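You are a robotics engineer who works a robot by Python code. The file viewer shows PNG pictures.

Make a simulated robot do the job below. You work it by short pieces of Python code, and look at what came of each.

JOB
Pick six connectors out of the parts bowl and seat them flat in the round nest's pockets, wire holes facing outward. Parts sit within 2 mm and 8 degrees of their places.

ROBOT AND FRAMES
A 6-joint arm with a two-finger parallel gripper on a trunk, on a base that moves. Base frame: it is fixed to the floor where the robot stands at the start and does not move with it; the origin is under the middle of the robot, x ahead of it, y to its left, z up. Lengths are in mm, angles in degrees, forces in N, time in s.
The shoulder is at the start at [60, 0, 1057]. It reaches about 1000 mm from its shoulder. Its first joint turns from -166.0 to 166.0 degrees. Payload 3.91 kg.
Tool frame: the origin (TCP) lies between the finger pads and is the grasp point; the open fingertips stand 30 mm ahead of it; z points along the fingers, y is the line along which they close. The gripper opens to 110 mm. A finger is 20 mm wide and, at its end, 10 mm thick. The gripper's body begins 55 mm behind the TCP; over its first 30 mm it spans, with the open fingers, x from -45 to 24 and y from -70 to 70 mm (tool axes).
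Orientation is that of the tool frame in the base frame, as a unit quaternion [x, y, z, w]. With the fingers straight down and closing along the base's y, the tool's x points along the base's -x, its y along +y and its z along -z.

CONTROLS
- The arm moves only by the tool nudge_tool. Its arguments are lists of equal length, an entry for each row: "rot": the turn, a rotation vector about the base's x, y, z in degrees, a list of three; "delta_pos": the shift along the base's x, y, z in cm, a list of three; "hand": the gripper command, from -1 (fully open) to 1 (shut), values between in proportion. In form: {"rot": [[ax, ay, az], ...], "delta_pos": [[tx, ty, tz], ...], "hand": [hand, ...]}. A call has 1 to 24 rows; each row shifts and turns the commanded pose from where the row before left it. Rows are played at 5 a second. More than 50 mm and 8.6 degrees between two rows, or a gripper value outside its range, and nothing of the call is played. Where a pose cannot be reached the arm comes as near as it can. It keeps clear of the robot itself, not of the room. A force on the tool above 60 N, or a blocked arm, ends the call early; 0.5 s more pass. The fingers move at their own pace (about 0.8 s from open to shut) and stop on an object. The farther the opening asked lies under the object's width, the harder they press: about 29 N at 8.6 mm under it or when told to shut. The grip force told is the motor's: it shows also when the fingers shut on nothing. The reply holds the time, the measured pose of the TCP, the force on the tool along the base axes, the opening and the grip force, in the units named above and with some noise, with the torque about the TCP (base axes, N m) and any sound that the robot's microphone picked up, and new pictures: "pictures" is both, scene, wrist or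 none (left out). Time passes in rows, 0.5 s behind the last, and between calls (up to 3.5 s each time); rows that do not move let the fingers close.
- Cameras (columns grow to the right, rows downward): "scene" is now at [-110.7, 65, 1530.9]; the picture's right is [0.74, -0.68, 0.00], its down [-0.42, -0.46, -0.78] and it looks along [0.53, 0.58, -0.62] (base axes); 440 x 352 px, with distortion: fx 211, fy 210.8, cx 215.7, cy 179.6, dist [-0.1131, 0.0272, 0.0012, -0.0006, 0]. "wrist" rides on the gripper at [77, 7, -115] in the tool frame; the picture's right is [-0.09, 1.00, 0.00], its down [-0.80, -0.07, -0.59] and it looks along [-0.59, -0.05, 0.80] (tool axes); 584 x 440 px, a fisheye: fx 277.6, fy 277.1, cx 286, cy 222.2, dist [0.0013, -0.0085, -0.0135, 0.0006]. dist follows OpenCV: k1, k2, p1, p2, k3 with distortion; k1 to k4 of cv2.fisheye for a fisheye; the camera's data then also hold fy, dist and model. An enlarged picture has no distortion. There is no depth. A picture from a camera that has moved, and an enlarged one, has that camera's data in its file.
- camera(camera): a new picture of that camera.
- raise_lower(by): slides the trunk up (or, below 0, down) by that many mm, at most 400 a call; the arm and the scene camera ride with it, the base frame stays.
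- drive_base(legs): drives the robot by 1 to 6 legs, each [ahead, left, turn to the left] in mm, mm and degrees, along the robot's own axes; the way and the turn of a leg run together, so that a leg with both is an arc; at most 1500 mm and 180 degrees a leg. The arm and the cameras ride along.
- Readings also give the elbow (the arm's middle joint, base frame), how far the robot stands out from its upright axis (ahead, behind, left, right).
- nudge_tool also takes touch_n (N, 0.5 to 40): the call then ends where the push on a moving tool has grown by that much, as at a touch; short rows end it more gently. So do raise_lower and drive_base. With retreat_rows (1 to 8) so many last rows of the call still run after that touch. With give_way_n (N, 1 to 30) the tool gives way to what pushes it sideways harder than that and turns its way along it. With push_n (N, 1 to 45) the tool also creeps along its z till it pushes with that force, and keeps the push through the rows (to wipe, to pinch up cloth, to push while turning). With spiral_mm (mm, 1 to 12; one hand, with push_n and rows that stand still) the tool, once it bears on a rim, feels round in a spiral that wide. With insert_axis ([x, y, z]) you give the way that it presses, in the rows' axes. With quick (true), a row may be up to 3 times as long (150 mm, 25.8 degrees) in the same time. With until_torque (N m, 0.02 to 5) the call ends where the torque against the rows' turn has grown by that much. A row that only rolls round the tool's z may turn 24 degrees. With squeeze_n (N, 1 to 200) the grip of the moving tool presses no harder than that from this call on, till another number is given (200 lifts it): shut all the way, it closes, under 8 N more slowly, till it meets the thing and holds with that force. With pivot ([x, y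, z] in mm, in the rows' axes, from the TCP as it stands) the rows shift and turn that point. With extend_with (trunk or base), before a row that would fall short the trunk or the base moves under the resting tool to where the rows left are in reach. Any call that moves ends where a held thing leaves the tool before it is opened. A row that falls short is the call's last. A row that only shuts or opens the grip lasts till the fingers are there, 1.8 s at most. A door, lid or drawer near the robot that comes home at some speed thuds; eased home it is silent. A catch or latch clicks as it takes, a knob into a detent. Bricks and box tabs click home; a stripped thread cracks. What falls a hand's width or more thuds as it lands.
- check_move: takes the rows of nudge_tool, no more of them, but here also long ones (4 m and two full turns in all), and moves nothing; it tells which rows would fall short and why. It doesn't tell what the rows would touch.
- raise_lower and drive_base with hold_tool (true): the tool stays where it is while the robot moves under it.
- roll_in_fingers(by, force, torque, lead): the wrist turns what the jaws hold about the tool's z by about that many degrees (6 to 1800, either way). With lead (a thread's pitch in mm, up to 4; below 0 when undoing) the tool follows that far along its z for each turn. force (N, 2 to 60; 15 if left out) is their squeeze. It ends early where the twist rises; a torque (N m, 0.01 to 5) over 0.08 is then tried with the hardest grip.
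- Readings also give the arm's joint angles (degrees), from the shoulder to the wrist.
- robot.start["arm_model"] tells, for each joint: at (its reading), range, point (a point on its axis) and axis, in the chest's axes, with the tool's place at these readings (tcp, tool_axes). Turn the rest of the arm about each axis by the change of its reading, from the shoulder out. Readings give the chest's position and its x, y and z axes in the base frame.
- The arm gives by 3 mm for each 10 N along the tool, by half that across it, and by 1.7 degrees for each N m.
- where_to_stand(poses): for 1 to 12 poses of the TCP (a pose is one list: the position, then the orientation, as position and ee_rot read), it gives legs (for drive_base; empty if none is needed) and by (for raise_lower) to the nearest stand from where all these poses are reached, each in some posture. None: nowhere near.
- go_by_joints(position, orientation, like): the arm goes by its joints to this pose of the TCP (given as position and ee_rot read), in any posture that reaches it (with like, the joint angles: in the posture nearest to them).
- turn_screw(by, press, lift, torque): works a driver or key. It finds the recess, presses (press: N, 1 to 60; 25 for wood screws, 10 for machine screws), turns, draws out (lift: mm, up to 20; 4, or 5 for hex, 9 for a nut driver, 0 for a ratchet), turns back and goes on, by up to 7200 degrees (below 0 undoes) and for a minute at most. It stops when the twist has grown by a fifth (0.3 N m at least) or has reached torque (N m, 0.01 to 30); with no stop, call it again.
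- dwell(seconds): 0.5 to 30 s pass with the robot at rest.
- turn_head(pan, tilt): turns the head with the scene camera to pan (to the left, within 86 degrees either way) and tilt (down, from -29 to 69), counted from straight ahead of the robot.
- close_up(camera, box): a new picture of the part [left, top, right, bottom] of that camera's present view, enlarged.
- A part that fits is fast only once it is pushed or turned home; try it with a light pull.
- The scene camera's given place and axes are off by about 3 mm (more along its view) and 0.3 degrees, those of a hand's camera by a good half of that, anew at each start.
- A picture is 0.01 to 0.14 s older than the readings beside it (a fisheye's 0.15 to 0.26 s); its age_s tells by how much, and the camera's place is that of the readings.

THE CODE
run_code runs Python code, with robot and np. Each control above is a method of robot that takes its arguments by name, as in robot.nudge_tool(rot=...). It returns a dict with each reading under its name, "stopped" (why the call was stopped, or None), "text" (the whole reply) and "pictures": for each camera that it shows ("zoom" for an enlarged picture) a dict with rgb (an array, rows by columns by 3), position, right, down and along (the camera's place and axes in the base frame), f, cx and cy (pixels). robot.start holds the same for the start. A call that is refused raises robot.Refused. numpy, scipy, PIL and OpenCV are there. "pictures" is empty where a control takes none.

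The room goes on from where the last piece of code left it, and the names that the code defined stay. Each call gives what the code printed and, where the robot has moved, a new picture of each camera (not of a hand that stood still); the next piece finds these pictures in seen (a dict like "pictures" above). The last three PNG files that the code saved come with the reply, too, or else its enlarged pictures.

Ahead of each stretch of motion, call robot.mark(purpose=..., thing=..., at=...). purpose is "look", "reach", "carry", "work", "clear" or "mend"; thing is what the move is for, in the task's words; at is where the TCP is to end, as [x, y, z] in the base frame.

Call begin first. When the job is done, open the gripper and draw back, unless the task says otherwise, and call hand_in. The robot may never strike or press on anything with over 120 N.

Request:
begin()

```text
The code runs in /workdir/runs/start0.
t: 0.0
position: [468.4, 327.5, 1214.7]
ee_rot: [0.075, 0.997, 0.0, 0.0]
wrist_force: [-0.6, -1.3, -0.4]
moment: [0.01, 0.0, -0.01]
finger_gap: 110.0
grasp_force: 0.1
joint angles: [-45.9, 27.8, 0.0, 60.7, 0.0, 91.5, 54.5]
elbow: [167.6, 111.4, 1460.9]
trunk travel left (down, up): [-472.0, 68.0]
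robot x, y, heading: [4.2, -2.6, 0.1]
stands out: [518.0, 280.0, 420.0, 280.0]
chest position: [1.5, 1.1, 1056.9]
chest axes: [[1.0, 0.0, -0.0007], [0.0, 1.0, -0.0011], [0.0007, 0.0011, 1.0]]
head pan, tilt: [47.4, 38.4]
at 0 s; pictures: scene, wrist
```

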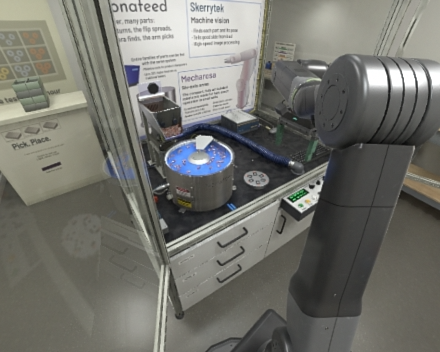

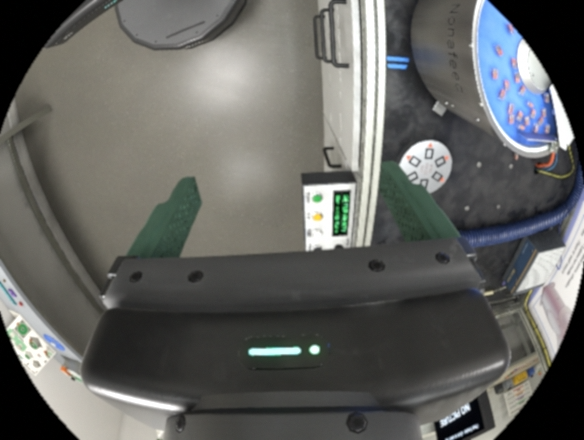

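```python
print(robot.start.keys())
for k,v in robot.start.items():
    if k not in('pictures',): print(k,v)
for c,p in robot.start['pictures'].items():
    print(c,{k:v for k,v in p.items() if k!='rgb'})
a=robot.close_up(camera='scene',box=[150,120,290,232])
b=robot.close_up(camera='wrist',box=[390,130,470,200])
c=robot.close_up(camera='wrist',box=[460,20,584,160])
for r in (a,b,c):
    print({k:(v if k!='rgb' else v.shape) for k,v in r['pictures']['zoom'].items()})
```

```text
dict_keys(['stopped', 'text', 't', 'position', 'ee_rot', 'wrist_force', 'moment', 'finger_gap', 'grasp_force', 'joint angles', 'elbow', 'trunk travel left (down, up)', 'robot x, y, heading', 'stands out', 'chest position', 'chest axes', 'head pan, tilt', 'pictures', 'arm_model'])
stopped None
text t: 0.0
position: [468.4, 327.5, 1214.7]
ee_rot: [0.075, 0.997, 0.0, 0.0]
wrist_force: [-0.6, -1.3, -0.4]
moment: [0.01, 0.0, -0.01]
finger_gap: 110.0
grasp_force: 0.1
joint angles: [-45.9, 27.8, 0.0, 60.7, 0.0, 91.5, 54.5]
elbow: [167.6, 111.4, 1460.9]
trunk travel left (down, up): [-472.0, 68.0]
robot x, y, heading: [4.2, -2.6, 0.1]
stands out: [518.0, 280.0, 420.0, 280.0]
chest position: [1.5, 1.1, 1056.9]
chest axes: [[1.0, 0.0, -0.0007], [0.0, 1.0, -0.0011], [0.0007, 0.0011, 1.0]]
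head pan, tilt: [47.4, 38.4]
t 0.0
position [468.4, 327.5, 1214.7]
ee_rot [0.075, 0.997, 0.0, 0.0]
wrist_force [-0.6, -1.3, -0.4]
moment [0.01, 0.0, -0.01]
finger_gap 110.0
grasp_force 0.1
joint angles [-45.9, 27.8, 0.0, 60.7, 0.0, 91.5, 54.5]
elbow [167.6, 111.4, 1460.9]
trunk travel left (down, up) [-472.0, 68.0]
robot x, y, heading [4.2, -2.6, 0.1]
stands out [518.0, 280.0, 420.0, 280.0]
chest position [1.5, 1.1, 1056.9]
chest axes [[1.0, 0.0, -0.0007], [0.0, 1.0, -0.0011], [0.0007, 0.0011, 1.0]]
head pan, tilt [47.4, 38.4]
arm_model {'at': [-45.89, 27.8, 0.0, 60.67, 0.0, 91.52, 54.54], 'range': [[-164.0, 164.0], [-84.0, 118.0], [0.0, 0.0], [2.0, 152.0], [-164.0, 164.0], [-115.0, 115.0], [-172.0, 172.0]], 'point': [[59.4, -1.0, -179.8], [59.3, -1.2, 0.2], [101.1, 41.9, 114.3], [167.8, 110.6, 404.0], [248.9, 194.3, 357.3], [466.0, 324.7, 364.1], [466.0, 324.8, 294.1]], 'axis': [[0.0007, 0.0011, -1.0], [-0.7181, 0.696, 0.0003], [0.0, 0.0, 0.0], [-0.7181, 0.696, 0.0003], [0.6957, 0.7178, 0.0279], [-0.7181, 0.696, 0.0002], [0.0008, 0.0011, -1.0]], 'slides': [False, False, False, False, False, False, False], 'tcp': [466.1, 324.9, 159.1], 'tool_axes': [[-0.9886, 0.1503, -0.0006], [0.1503, 0.9886, 0.0012], [0.0008, 0.0011, -1.0]]}
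scene {'position': array([-110.7,   65. , 1530.9]), 'right': array([ 7.356e-01, -6.774e-01,  3.000e-04]), 'down': array([-0.4218, -0.4583, -0.7824]), 'along': array([ 0.5301,  0.5754, -0.6228]), 'f': 211.0, 'cx': 215.7, 'cy': 179.6, 'fy': 210.8, 'dist': array([-0.1131,  0.0272,  0.0012, -0.0006,  0.    ]), 'model': 'radial', 'age_s': 0.026}
wrist {'position': array([ 392.3,  345.8, 1329.5]), 'right': array([ 0.2364,  0.9717, -0.0017]), 'down': array([ 0.782 , -0.1892,  0.5939]), 'along': array([ 0.5767, -0.1417, -0.8045]), 'f': 277.6, 'cx': 286.0, 'cy': 222.2, 'fy': 277.1, 'dist': array([ 0.0013, -0.0085, -0.0135,  0.0006]), 'model': 'fisheye', 'age_s': 0.207}
{'position': array([-110.7,   65. , 1530.9]), 'right': array([ 7.356e-01, -6.774e-01,  3.000e-04]), 'down': array([-0.4218, -0.4583, -0.7824]), 'along': array([ 0.5301,  0.5754, -0.6228]), 'f': 644.9, 'cx': 205.9, 'cy': 187.0, 'age_s': 0.026, 'rgb': (351, 440, 3)}
{'position': array([ 392.3,  345.8, 1329.5]), 'right': array([ 0.2364,  0.9717, -0.0017]), 'down': array([ 0.782 , -0.1892,  0.5939]), 'along': array([ 0.5767, -0.1417, -0.8045]), 'f': 1360.1, 'cx': -536.2, 'cy': 630.1, 'age_s': 0.207, 'rgb': (584, 584, 3)}
{'position': array([ 392.3,  345.8, 1329.5]), 'right': array([ 0.2364,  0.9717, -0.0017]), 'down': array([ 0.782 , -0.1892,  0.5939]), 'along': array([ 0.5767, -0.1417, -0.8045]), 'f': 310.8, 'cx': -82.8, 'cy': 666.4, 'age_s': 0.207, 'rgb': (584, 584, 3)}
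at 0 s; pictures: 002_zoom.png, 003_zoom.png, 004_zoom.png
```

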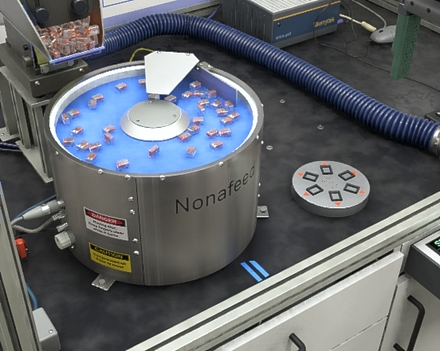

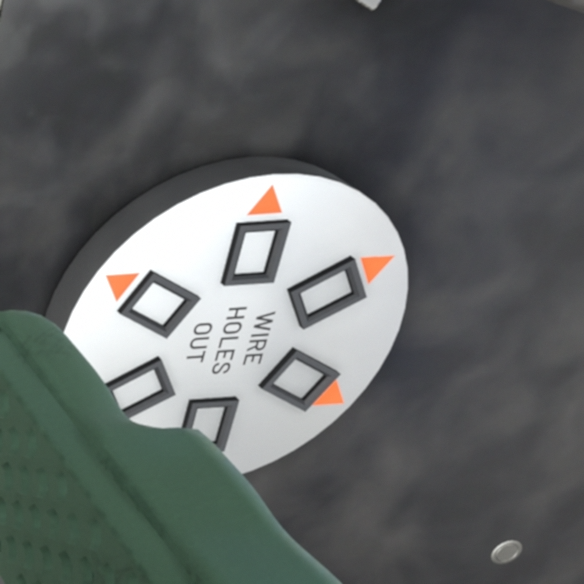

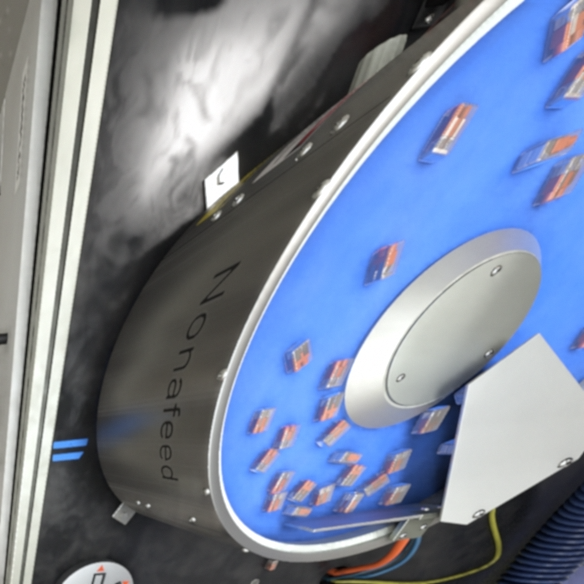

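```python
import cv2
from PIL import Image
from scipy.spatial.transform import Rotation as Rot
from scipy.optimize import least_squares
def zoom(cam,box):
    return robot.close_up(camera=cam,box=[float(b) for b in box])['pictures']['zoom']
def ray(p,u,v):
    if 'dist' in p and p.get('dist') is not None:
        K=np.array([[p['f'],0,p['cx']],[0,p['fy'],p['cy']],[0,0,1]])
        pt=np.array([[[u,v]]],float)
        if p['model']=='fisheye': x,y=cv2.fisheye.undistortPoints(pt,K,np.array(p['dist']))[0,0]
        else: x,y=cv2.undistortPoints(pt,K,np.array(p['dist']))[0,0]
    else:
        x=(u-p['cx'])/p['f'];y=(v-p['cy'])/p['f']
    d=x*np.array(p['right'])+y*np.array(p['down'])+np.array(p['along'])
    return np.array(p['position'],float),d/np.linalg.norm(d)
def onz(p,u,v,z):
    o,d=ray(p,u,v);return o+d*(z-o[2])/d[2]
def proj(p,X):
    X=np.atleast_2d(np.array(X,float))-p['position']
    c=np.stack([X@p['right'],X@p['down'],X@p['along']],1)
    if 'dist' in p:
        K=np.array([[p['f'],0,p['cx']],[0,p['fy'],p['cy']],[0,0,1]])
        if p['model']=='fisheye': return cv2.fisheye.projectPoints(c[None],np.zeros(3),np.zeros(3),K,np.array(p['dist']))[0][0]
        return cv2.projectPoints(c,np.zeros(3),np.zeros(3),K,np.array(p['dist']))[0][:,0]
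    return np.stack([c[:,0]/c[:,2]*p['f']+p['cx'],c[:,1]/c[:,2]*p['f']+p['cy']],1)
def tri(*obs):
    A=np.zeros((3,3));b=np.zeros(3);R=[]
    for p,u,v in obs:
        o,d=ray(p,u,v);M=np.eye(3)-np.outer(d,d);A+=M;b+=M@o;R.append((o,M))
    X=np.linalg.solve(A,b)
    return X,[float(np.linalg.norm(M@(X-o))) for o,M in R]
def save(im,name,s=1):
    if isinstance(im,dict): im=im['rgb']
    if s!=1: im=cv2.resize(im,None,fx=s,fy=s,interpolation=cv2.INTER_CUBIC)
    Image.fromarray(im).save(name)
np.set_printoptions(precision=2,suppress=True)
zA=a['pictures']['zoom'];zB=b['pictures']['zoom'];zC=c['pictures']['zoom']
sN=zoom('scene',[236,163,276,195])
sB=zoom('scene',[162,130,238,190])
wB=zoom('wrist',[490,80,550,140])
save(sN,'sN.png',2);save(sB,'sB.png',2);save(wB,'wB.png',1.5)
for p in (sN,sB,wB): print(p['f'],p['cx'],p['cy'],p['rgb'].shape)
```

```text
2285.0 -220.0 182.4 (351, 440, 3)
1206.7 311.4 289.2 (351, 440, 3)
331.5 -127.2 710.8 (584, 584, 3)
at 0 s; pictures: sN.png, sB.png, wB.png
```

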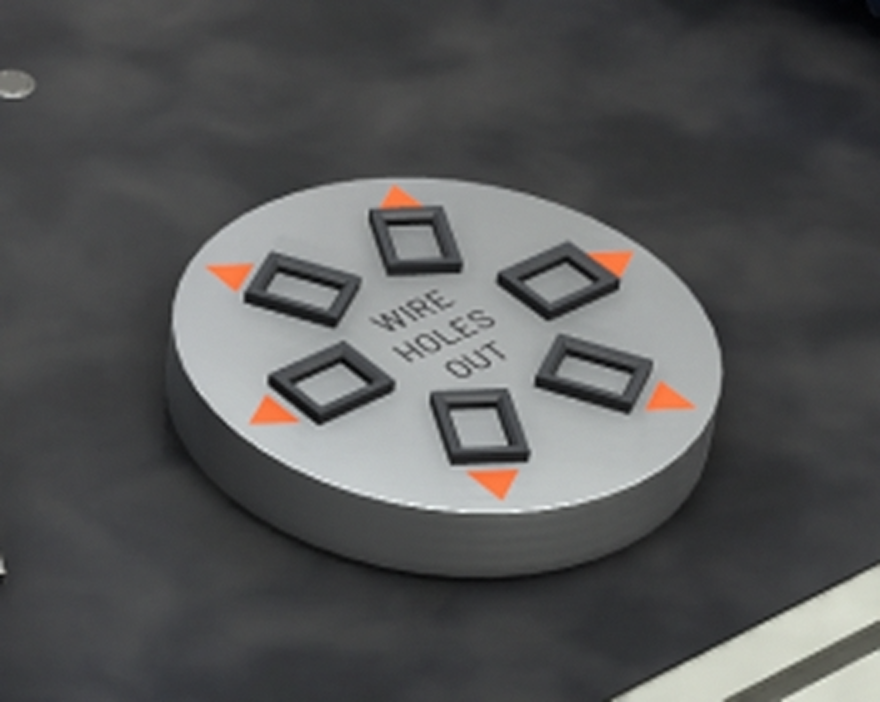

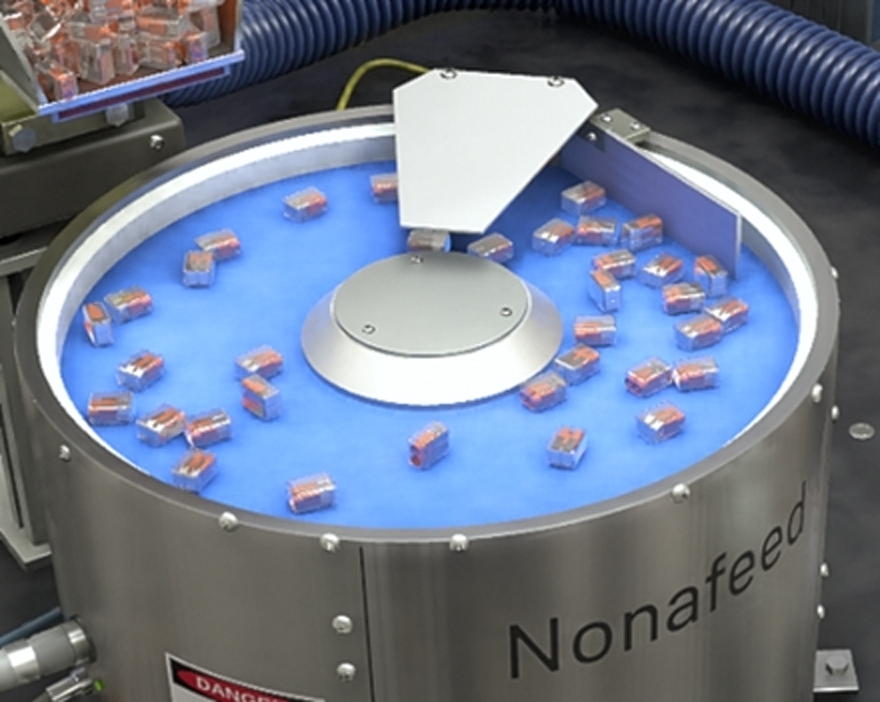

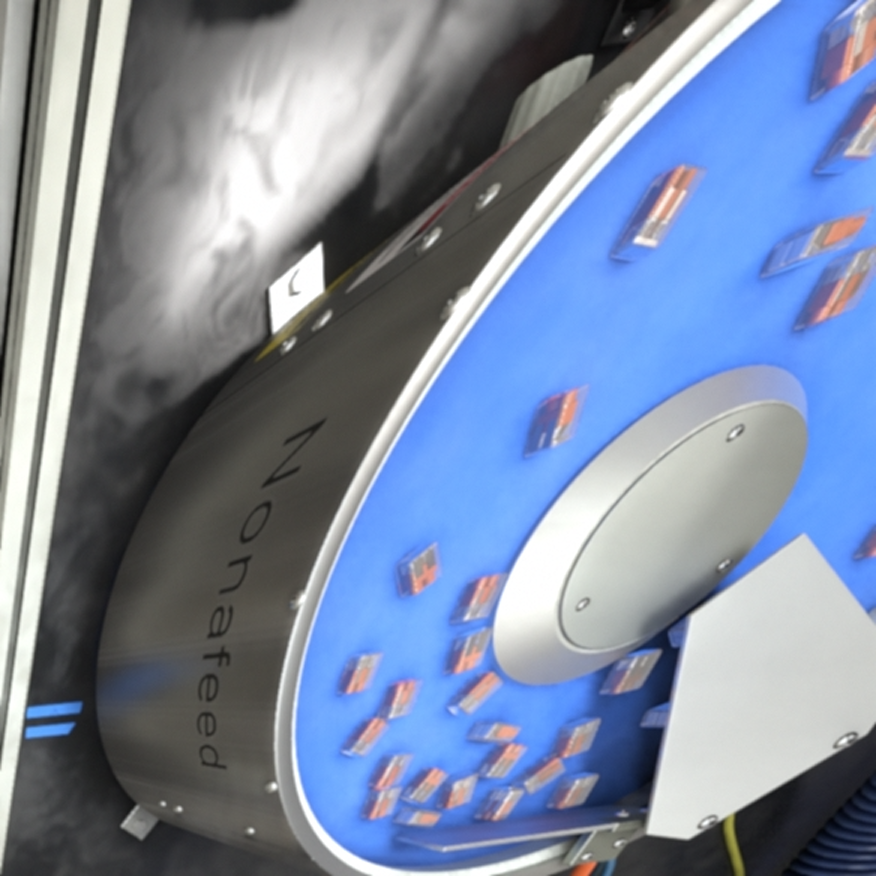

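```python
def h(u,v,s=2): return ((u+.5)/s-.5,(v+.5)/s-.5)
for s,w in [((250,423),(272,185)),((206,268),(394,256)),((395,185),(343,404)),((503,500),(106,276))]:
    print(tri((sN,*h(*s)),(zB,*w)))
print('hub screws')
for s,w in [((369,329),(736,432)),((506,312),(582,604)),((417,260),(724,566))]:
    print(tri((sB,*h(*s)),(wB,*h(*w,1.5))))
print('parts')
for s,w in [((429,445),(555,422)),((567,447),(419,570)),((311,492),(657,213)),((661,423),(360,673)),((543,391),(479,597))]:
    print(tri((sB,*h(*s)),(wB,*h(*w,1.5))))
print('rim screws')
for s,w in [((681,492),(298,600)),((459,543),(455,303)),((329,542),(617,100))]:
    print(tri((sB,*h(*s)),(wB,*h(*w,1.5))))
print('plate')
for s,w in [((556,81),(708,822)),((449,73),(846,740)),((486,233),(690,610)),((401,226),(805,535))]:
    print(tri((sB,*h(*s)),(wB,*h(*w,1.5))))
s1=zoom('scene',[60,0,340,224]);save(s1,'s1.png',2.5)
s2=zoom('scene',[80,130,360,352]);save(s2,'s2.png',2.5)
save(robot.start['pictures']['wrist'],'w0.png',2)
```

```text
(array([647.03, 621.39, 776.97]), [0.5950950858078381, 0.5950950858077703])
(array([692.15, 675.73, 774.11]), [0.3929897527168871, 0.39298975271695585])
(array([760.34, 664.8 , 774.02]), [0.8794680561459829, 0.8794680561457184])
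(array([671.12, 557.34, 776.83]), [0.6554860941927724, 0.6554860941927642])
hub screws
(array([396.68, 775.06, 977.23]), [0.3932212178021399, 0.3932212178018246])
(array([448.55, 746.35, 976.62]), [0.1434464535257733, 0.143446453526151])
(array([448.8 , 807.61, 975.47]), [0.40821706690896803, 0.4082170669089856])
parts
(array([373.27, 707.07, 963.83]), [0.4420750698618989, 0.4420750698619732])
(array([414.86, 669.8 , 962.44]), [0.5971986792558344, 0.5971986792553563])
(array([319.55, 714.82, 962.61]), [0.2709381413462641, 0.2709381413465633])
(array([455.71, 657.53, 961.39]), [0.678862077864194, 0.6788620778641741])
(array([434.41, 706.69, 962.24]), [0.29767424306614804, 0.297674243066098])
rim screws
(array([411.76, 599.82, 979.12]), [0.4457706382143535, 0.44577063821449103])
(array([327.92, 632.16, 979.84]), [0.45242952573888634, 0.45242952573894446])
(array([292.84, 666.35, 979.69]), [0.8776138227971522, 0.8776138227972179])
plate
(array([579.61, 862.02, 997.04]), [0.007918657053020061, 0.007918657052801181])
(array([546.38, 902.19, 997.64]), [0.05078539200539762, 0.0507853920051455])
(array([ 459.8 ,  771.85, 1000.22]), [0.3684409233661064, 0.3684409233659754])
(array([441.77, 808.59, 995.59]), [0.8783996550587271, 0.8783996550591704])
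at 0 s; pictures: s1.png, s2.png, w0.png
```

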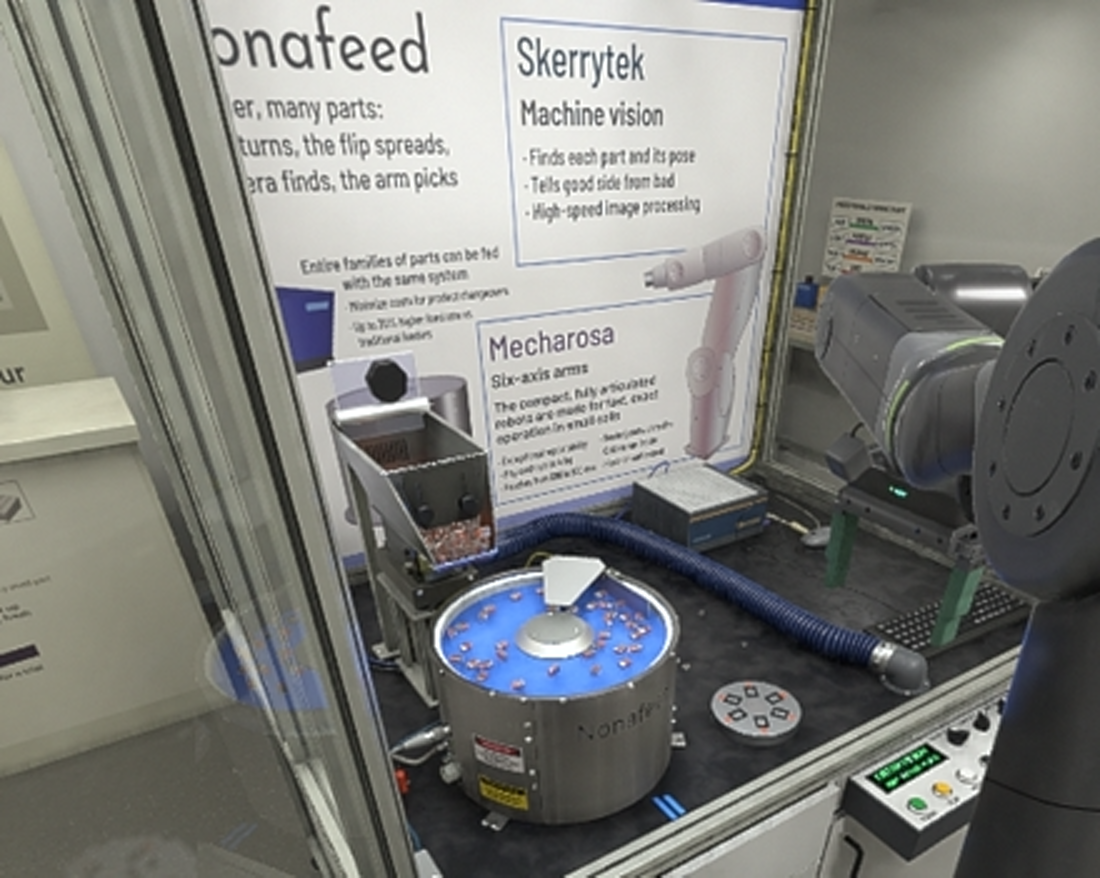

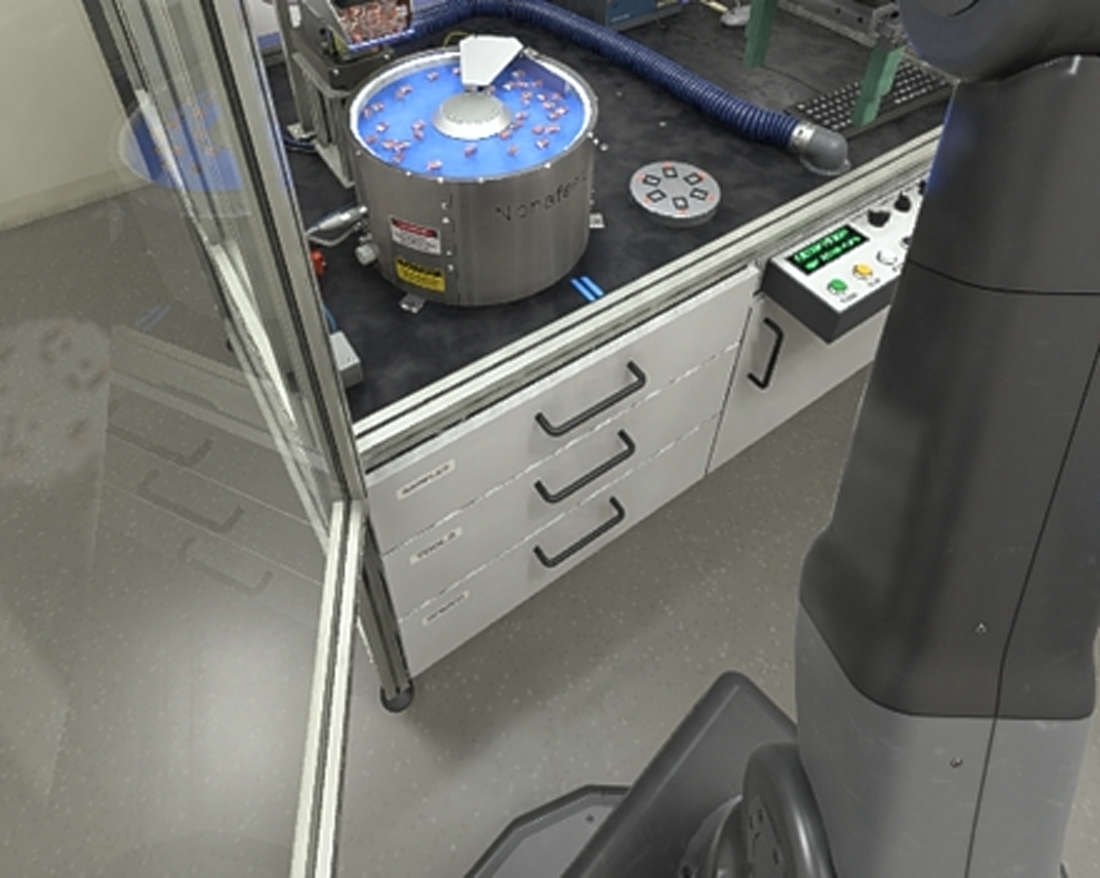

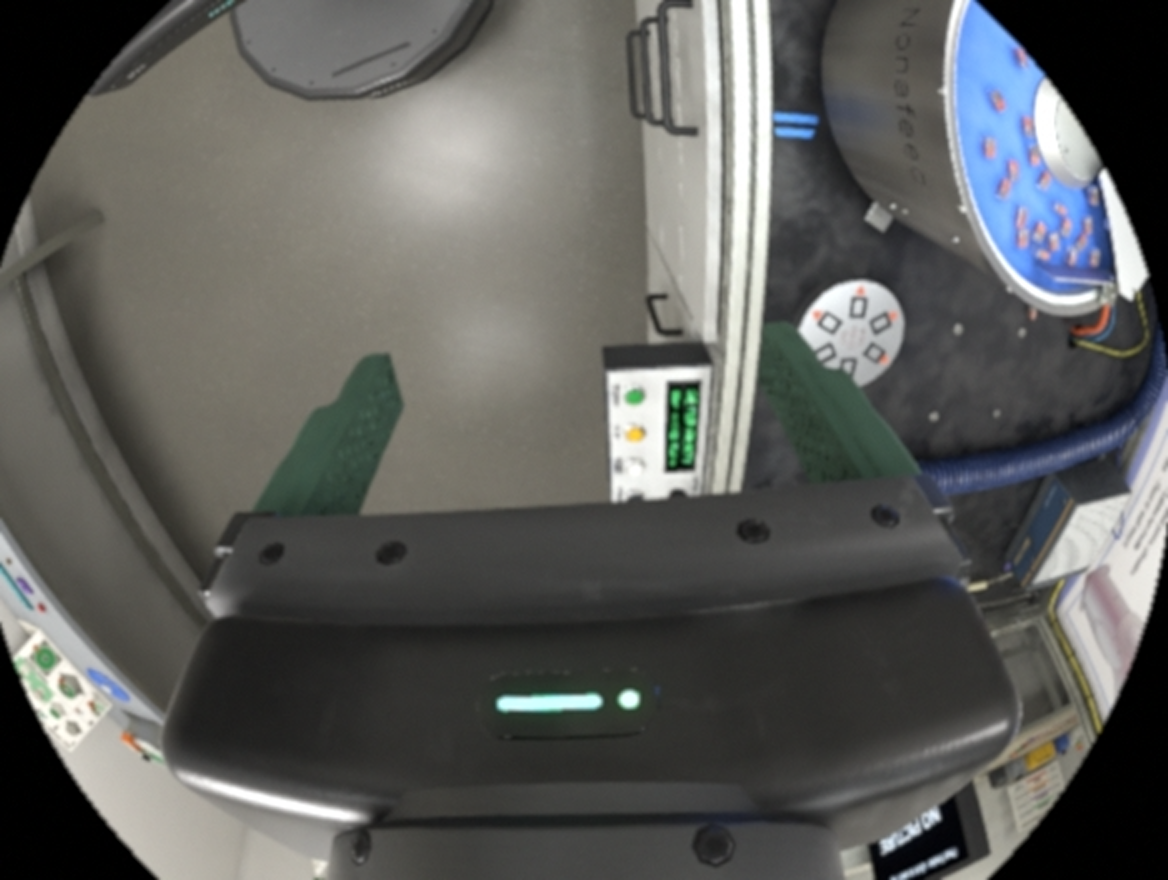

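```python
p1=zoom('scene',[166,152,206,184]);save(p1,'p1.png',2.5)
p2=zoom('scene',[198,143,238,175]);save(p2,'p2.png',2.5)
p3=zoom('wrist',[290,165,380,255]);save(np.ascontiguousarray(np.rot90(p3['rgb'])),'p3.png',1.5)
```

```text
at 0 s; pictures: p1.png, p2.png, p3.png
```

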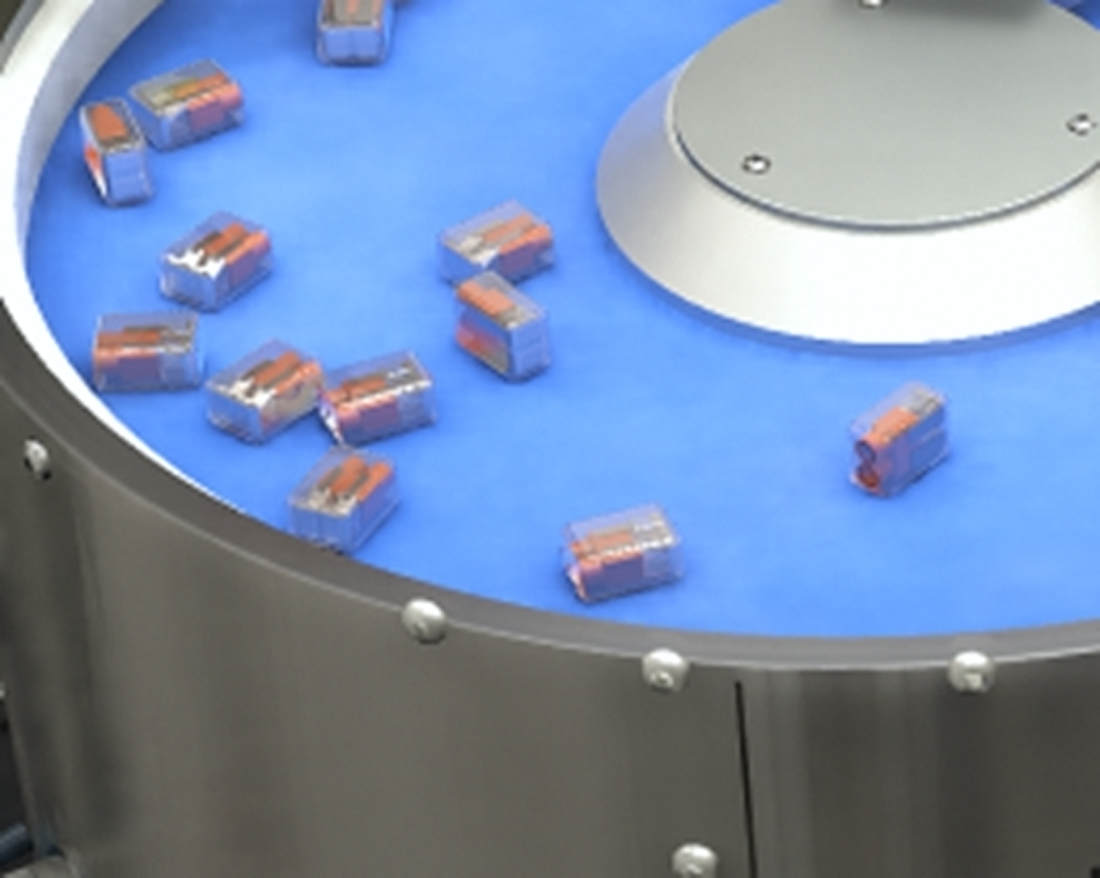

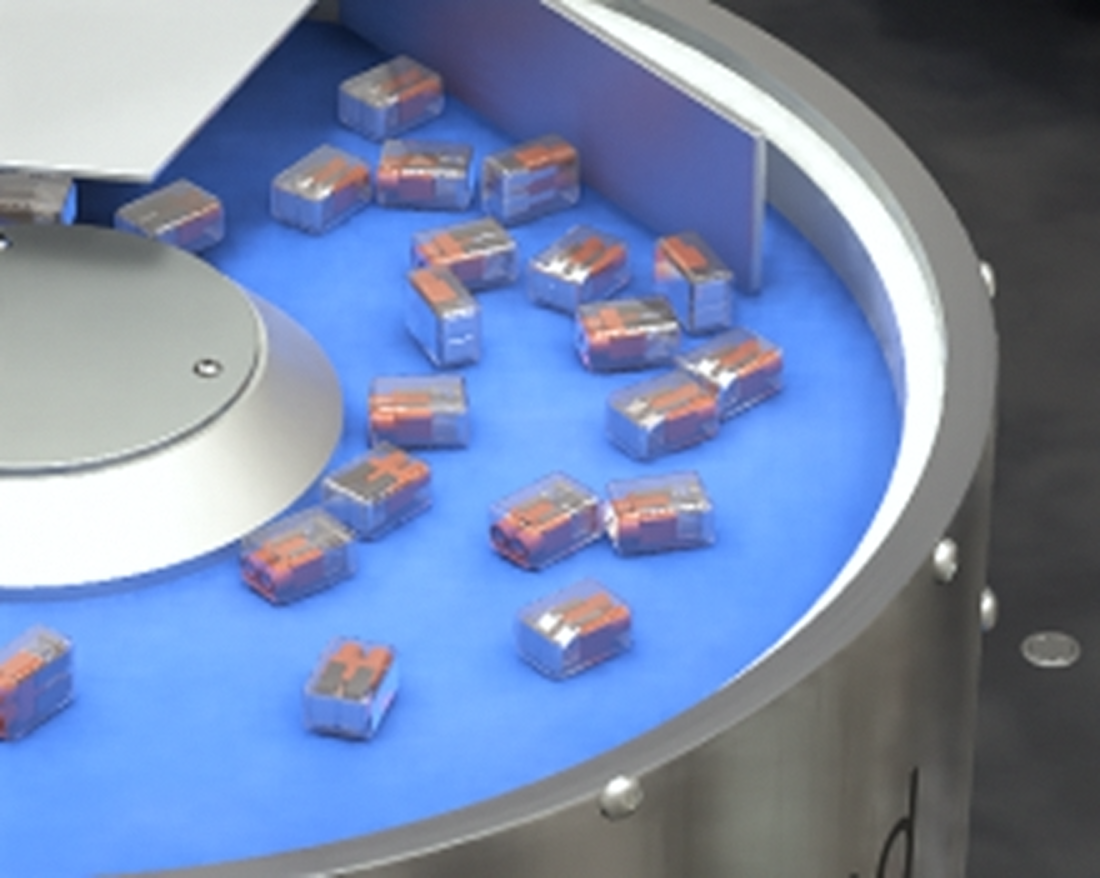

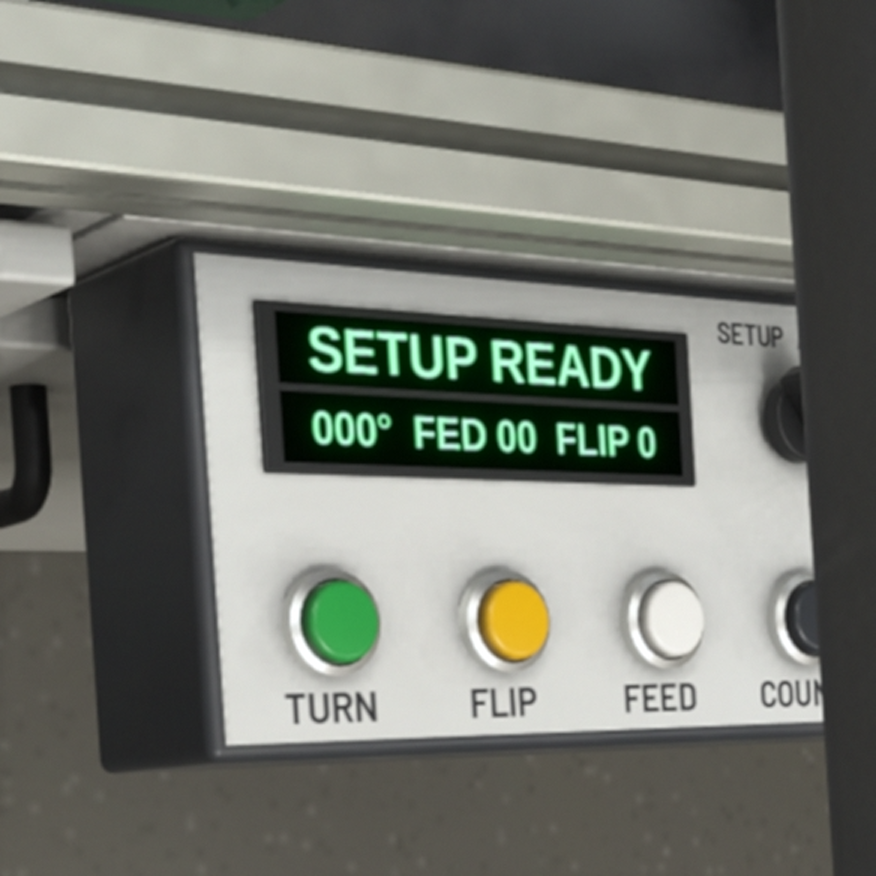

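```python
W0=robot.start['pictures']['wrist'];S0=robot.start['pictures']['scene']
print('panel corner',tri((s2,*h(836,316,2.5)),(W0,*h(606,373))))
print('panel back',tri((s2,*h(768,258,2.5)),(W0,*h(711,364))))
print('top handle r',tri((s2,*h(643,381,2.5)),(W0,*h(667,130))))
print('tape',tri((s2,*h(578,278,2.5)),(W0,*h(817,121))))
for uv in [(355,428),(760,225),(940,128)]: print('edge in',onz(s2,*h(*uv,2.5),775))
for uv in [(367,470),(750,268)]: print('edge out',onz(s2,*h(*uv,2.5),715))
print('foot',onz(s2,*h(397,700,2.5),0))
for uv in [(345,505),(310,870)]: print('door bottom',onz(s2,*h(*uv,2.5),790))
def quat(yaw):
    # fingers down; camera side (+x tool) points along angle yaw
    a=np.radians(yaw);x=np.array([np.cos(a),np.sin(a),0]);z=np.array([0,0,-1.]);y=np.cross(z,x)
    return Rot.from_matrix(np.stack([x,y,z],1))
print(quat(171.4).as_quat())
poses=[[716,611,808,*quat(180).as_quat()],[750,640,808,*quat(240).as_quat()],[320,715,990,*quat(180).as_quat()],[500,720,990,*quat(180).as_quat()],[716,611,1080,*quat(180).as_quat()],[400,900,990,*quat(180).as_quat()]]
print(robot.where_to_stand(poses=poses)['text'])
print(robot.where_to_stand(poses=poses[:5])['text'])
q1=zoom('scene',[0,100,100,180]);save(q1,'q1.png',2)
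q2=zoom('scene',[0,20,100,110]);save(q2,'q2.png',2)
save(S0,'s0.png',2.5)
```

```text
panel corner (array([738.41, 308.32, 697.45]), [5.358117712066231, 5.3581177120662575])
panel back (array([747.19, 440.56, 717.02]), [1.9472572595766535, 1.9472572595765876])
top handle r (array([456.94, 442.9 , 660.43]), [2.283533167560506, 2.283533167560504])
tape (array([457.32, 583.63, 764.83]), [1.4784898012751284, 1.4784898012752956])
edge in [ 83.04 578.72 775.  ]
edge in [739.17 465.39 775.  ]
edge in [1212.85  397.19  775.  ]
edge out [ 77.67 559.91 715.  ]
edge out [707.74 449.14 715.  ]
foot [ 35.51 575.77   0.  ]
door bottom [ 21.35 495.84 790.  ]
door bottom [-150.61  264.94  790.  ]
[0.07 1.   0.   0.  ]
legs: [[300.0, 150.0, 0.0], [0.0, 0.0, 15.0]]
by: 0.0
legs: [[300.0, 150.0, 0.0]]
by: 0.0
at 0 s; pictures: scene, wrist, q1.png, q2.png, s0.png
```

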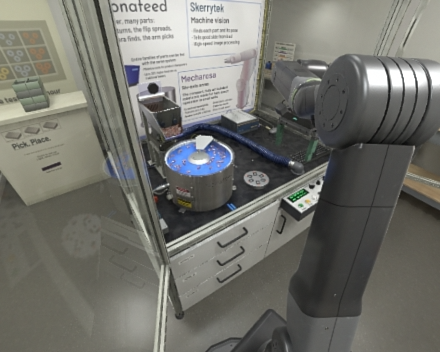

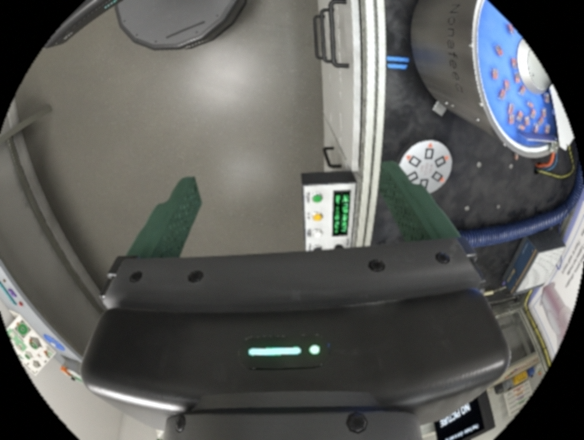

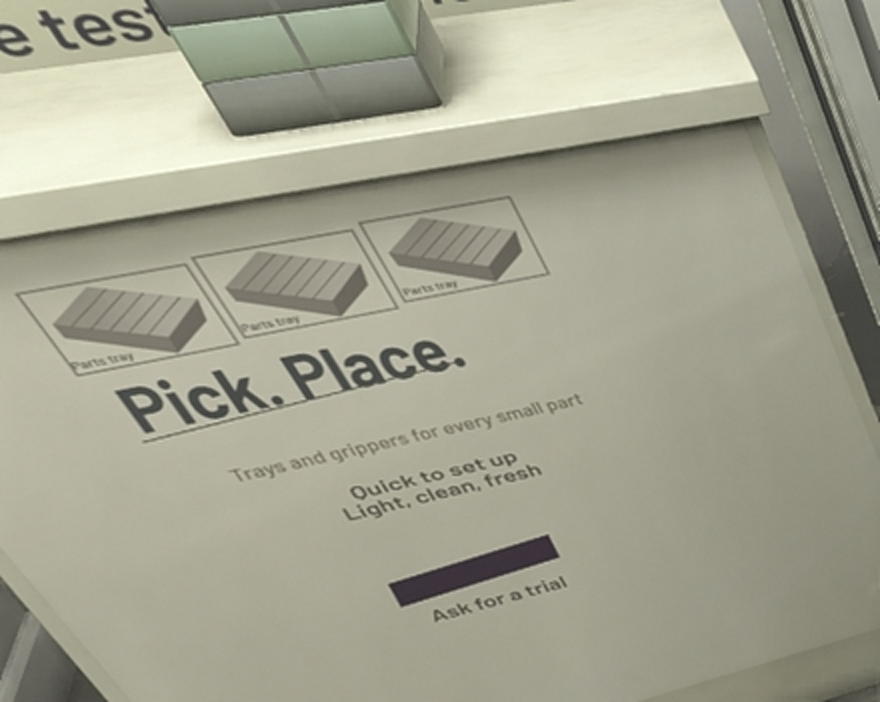

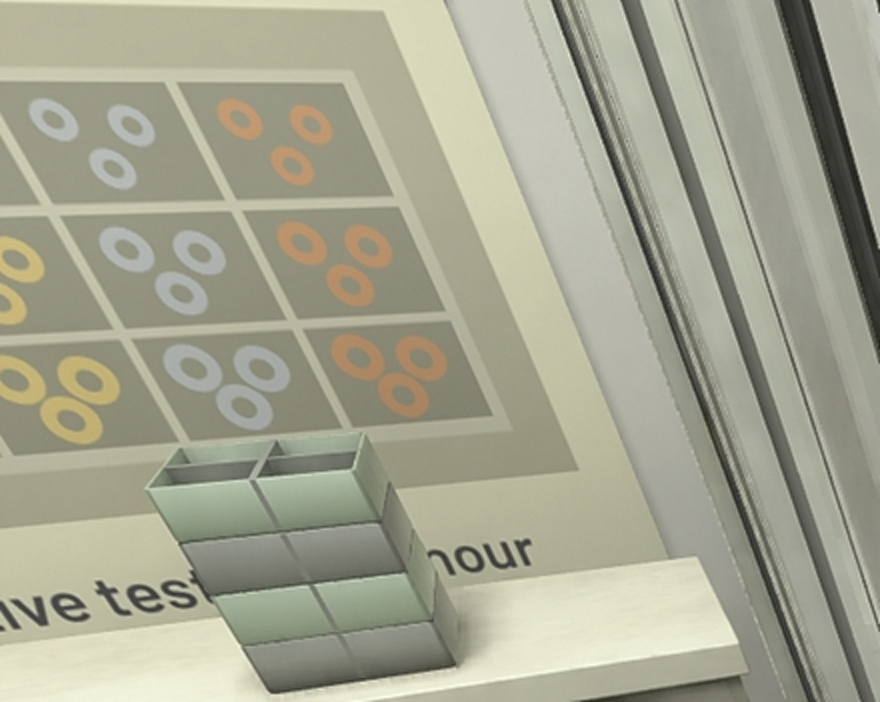

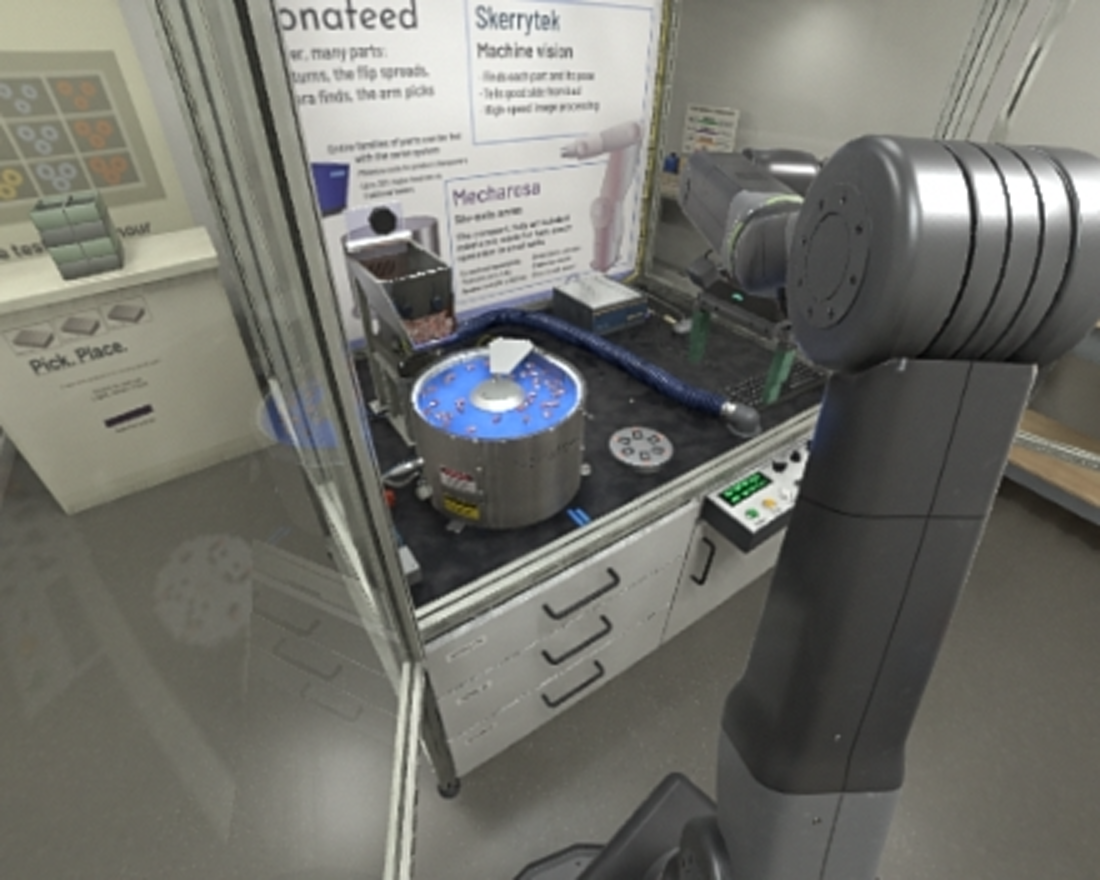

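```python
robot.mark(purpose='reach',thing='connectors in the parts bowl',at=[768,462,1215])
r=robot.drive_base(legs=[[300,135,0]])
print(r['text'])
S1=r['pictures']['scene']
print(proj(S1,[[431,776,960],[716,611,775]]))
```

```text
t: 2.5
position: [766.5, 463.3, 1214.9]
ee_rot: [0.076, 0.997, -0.001, -0.001]
wrist_force: [-0.1, 0.2, -0.3]
moment: [0.01, 0.0, 0.02]
finger_gap: 110.0
grasp_force: 0.1
joint angles: [-45.9, 27.9, 0.0, 60.6, 0.0, 91.6, 54.6]
elbow: [468.4, 245.1, 1460.8]
trunk travel left (down, up): [-472.0, 68.0]
robot x, y, heading: [297.1, 134.4, -0.1]
stands out: [519.0, 280.0, 421.0, 280.0]
chest position: [299.5, 135.9, 1057.5]
chest axes: [[1.0, -0.0009, -0.0009], [0.0009, 1.0, -0.0012], [0.0009, 0.0012, 1.0]]
head pan, tilt: [47.4, 38.4]
[[161.31 200.25]
 [238.98 217.95]]
at 2 s; pictures: scene, wrist
```

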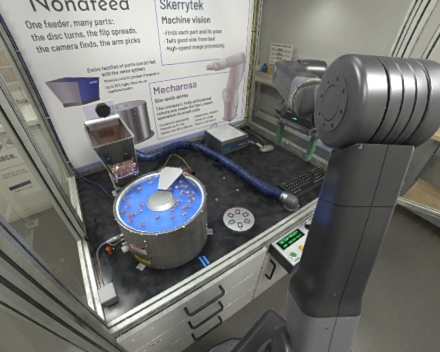

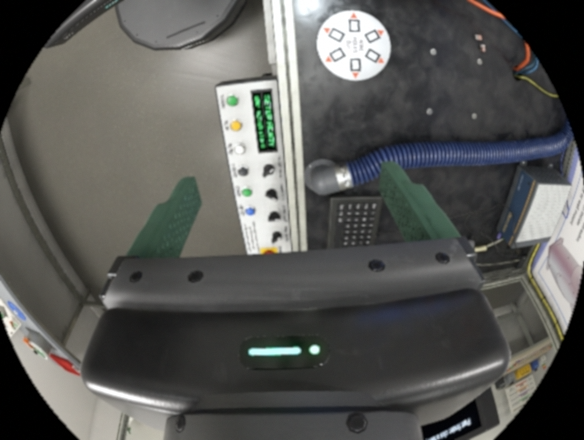

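```python
def ortho(ps,cx,cy,z,half,res,yaw=0):
    if isinstance(ps,dict): ps=[ps]
    n=int(round(2*half/res));g=(np.arange(n)-(n-1)/2)*res
    A,B=np.meshgrid(g,-g);c_,s_=np.cos(np.radians(yaw)),np.sin(np.radians(yaw))
    X=np.stack([cx+A*c_-B*s_,cy+A*s_+B*c_,np.full_like(A,z)],-1).reshape(-1,3)
    out=np.zeros((n,n,3),np.uint8);best=np.zeros((n,n))
    for p in ps:
        uv=proj(p,X).reshape(n,n,2).astype(np.float32);H,W=p['rgb'].shape[:2]
        w=np.minimum(np.minimum(uv[...,0],W-1-uv[...,0]),np.minimum(uv[...,1],H-1-uv[...,1]))
        im=cv2.remap(p['rgb'],uv[...,0],uv[...,1],cv2.INTER_CUBIC)
        m=w>best;out[m]=im[m];best[m]=w[m]
    return out
def zoom_at(cam,full,X,hw):
    u,v=proj(full,X)[0];H,W=full['rgb'].shape[:2];hh=hw*(0.8 if cam=='scene' else 1)
    return zoom(cam,[max(0,u-hw),max(0,v-hh),min(W,u+hw),min(H,v+hh)])
def grid(im,cx,cy,half,res,step):
    im=im.copy();n=im.shape[0]
    for x in np.arange(np.ceil((cx-half)/step)*step,cx+half,step):
        u=int(round((x-cx)/res+(n-1)/2));cv2.line(im,(u,0),(u,12),(255,255,0),1);cv2.putText(im,'%d'%x,(u+2,24),0,.45,(255,255,0),1)
        for y in np.arange(np.ceil((cy-half)/step)*step,cy+half,step):
            v=int(round(-(y-cy)/res+(n-1)/2));cv2.drawMarker(im,(u,v),(255,255,0),0,5,1)
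    for y in np.arange(np.ceil((cy-half)/step)*step,cy+half,step):
        v=int(round(-(y-cy)/res+(n-1)/2));cv2.putText(im,'%d'%y,(2,v+4),0,.45,(255,255,0),1)
    return im
S1=seen['scene'];W1=seen['wrist']
tiles=[zoom_at('scene',S1,[431+dx,776+dy,962],18) for dx in(-120,-60,0,60,120) for dy in(-120,-60,0,60,120)]
om=ortho(tiles,431,776,965,185,.28);save(grid(om,431,776,185,.28,50),'bowl.png')
sN1=zoom_at('scene',S1,[716,611,775],20);wN1=zoom_at('wrist',W1,[716,611,775],40)
save(sN1,'sN1.png',2.5);save(wN1,'wN1.png',2)
print(sN1['f'],wN1['f'])
```

```text
2271.9 1070.0
at 2 s; pictures: bowl.png, sN1.png, wN1.png
```

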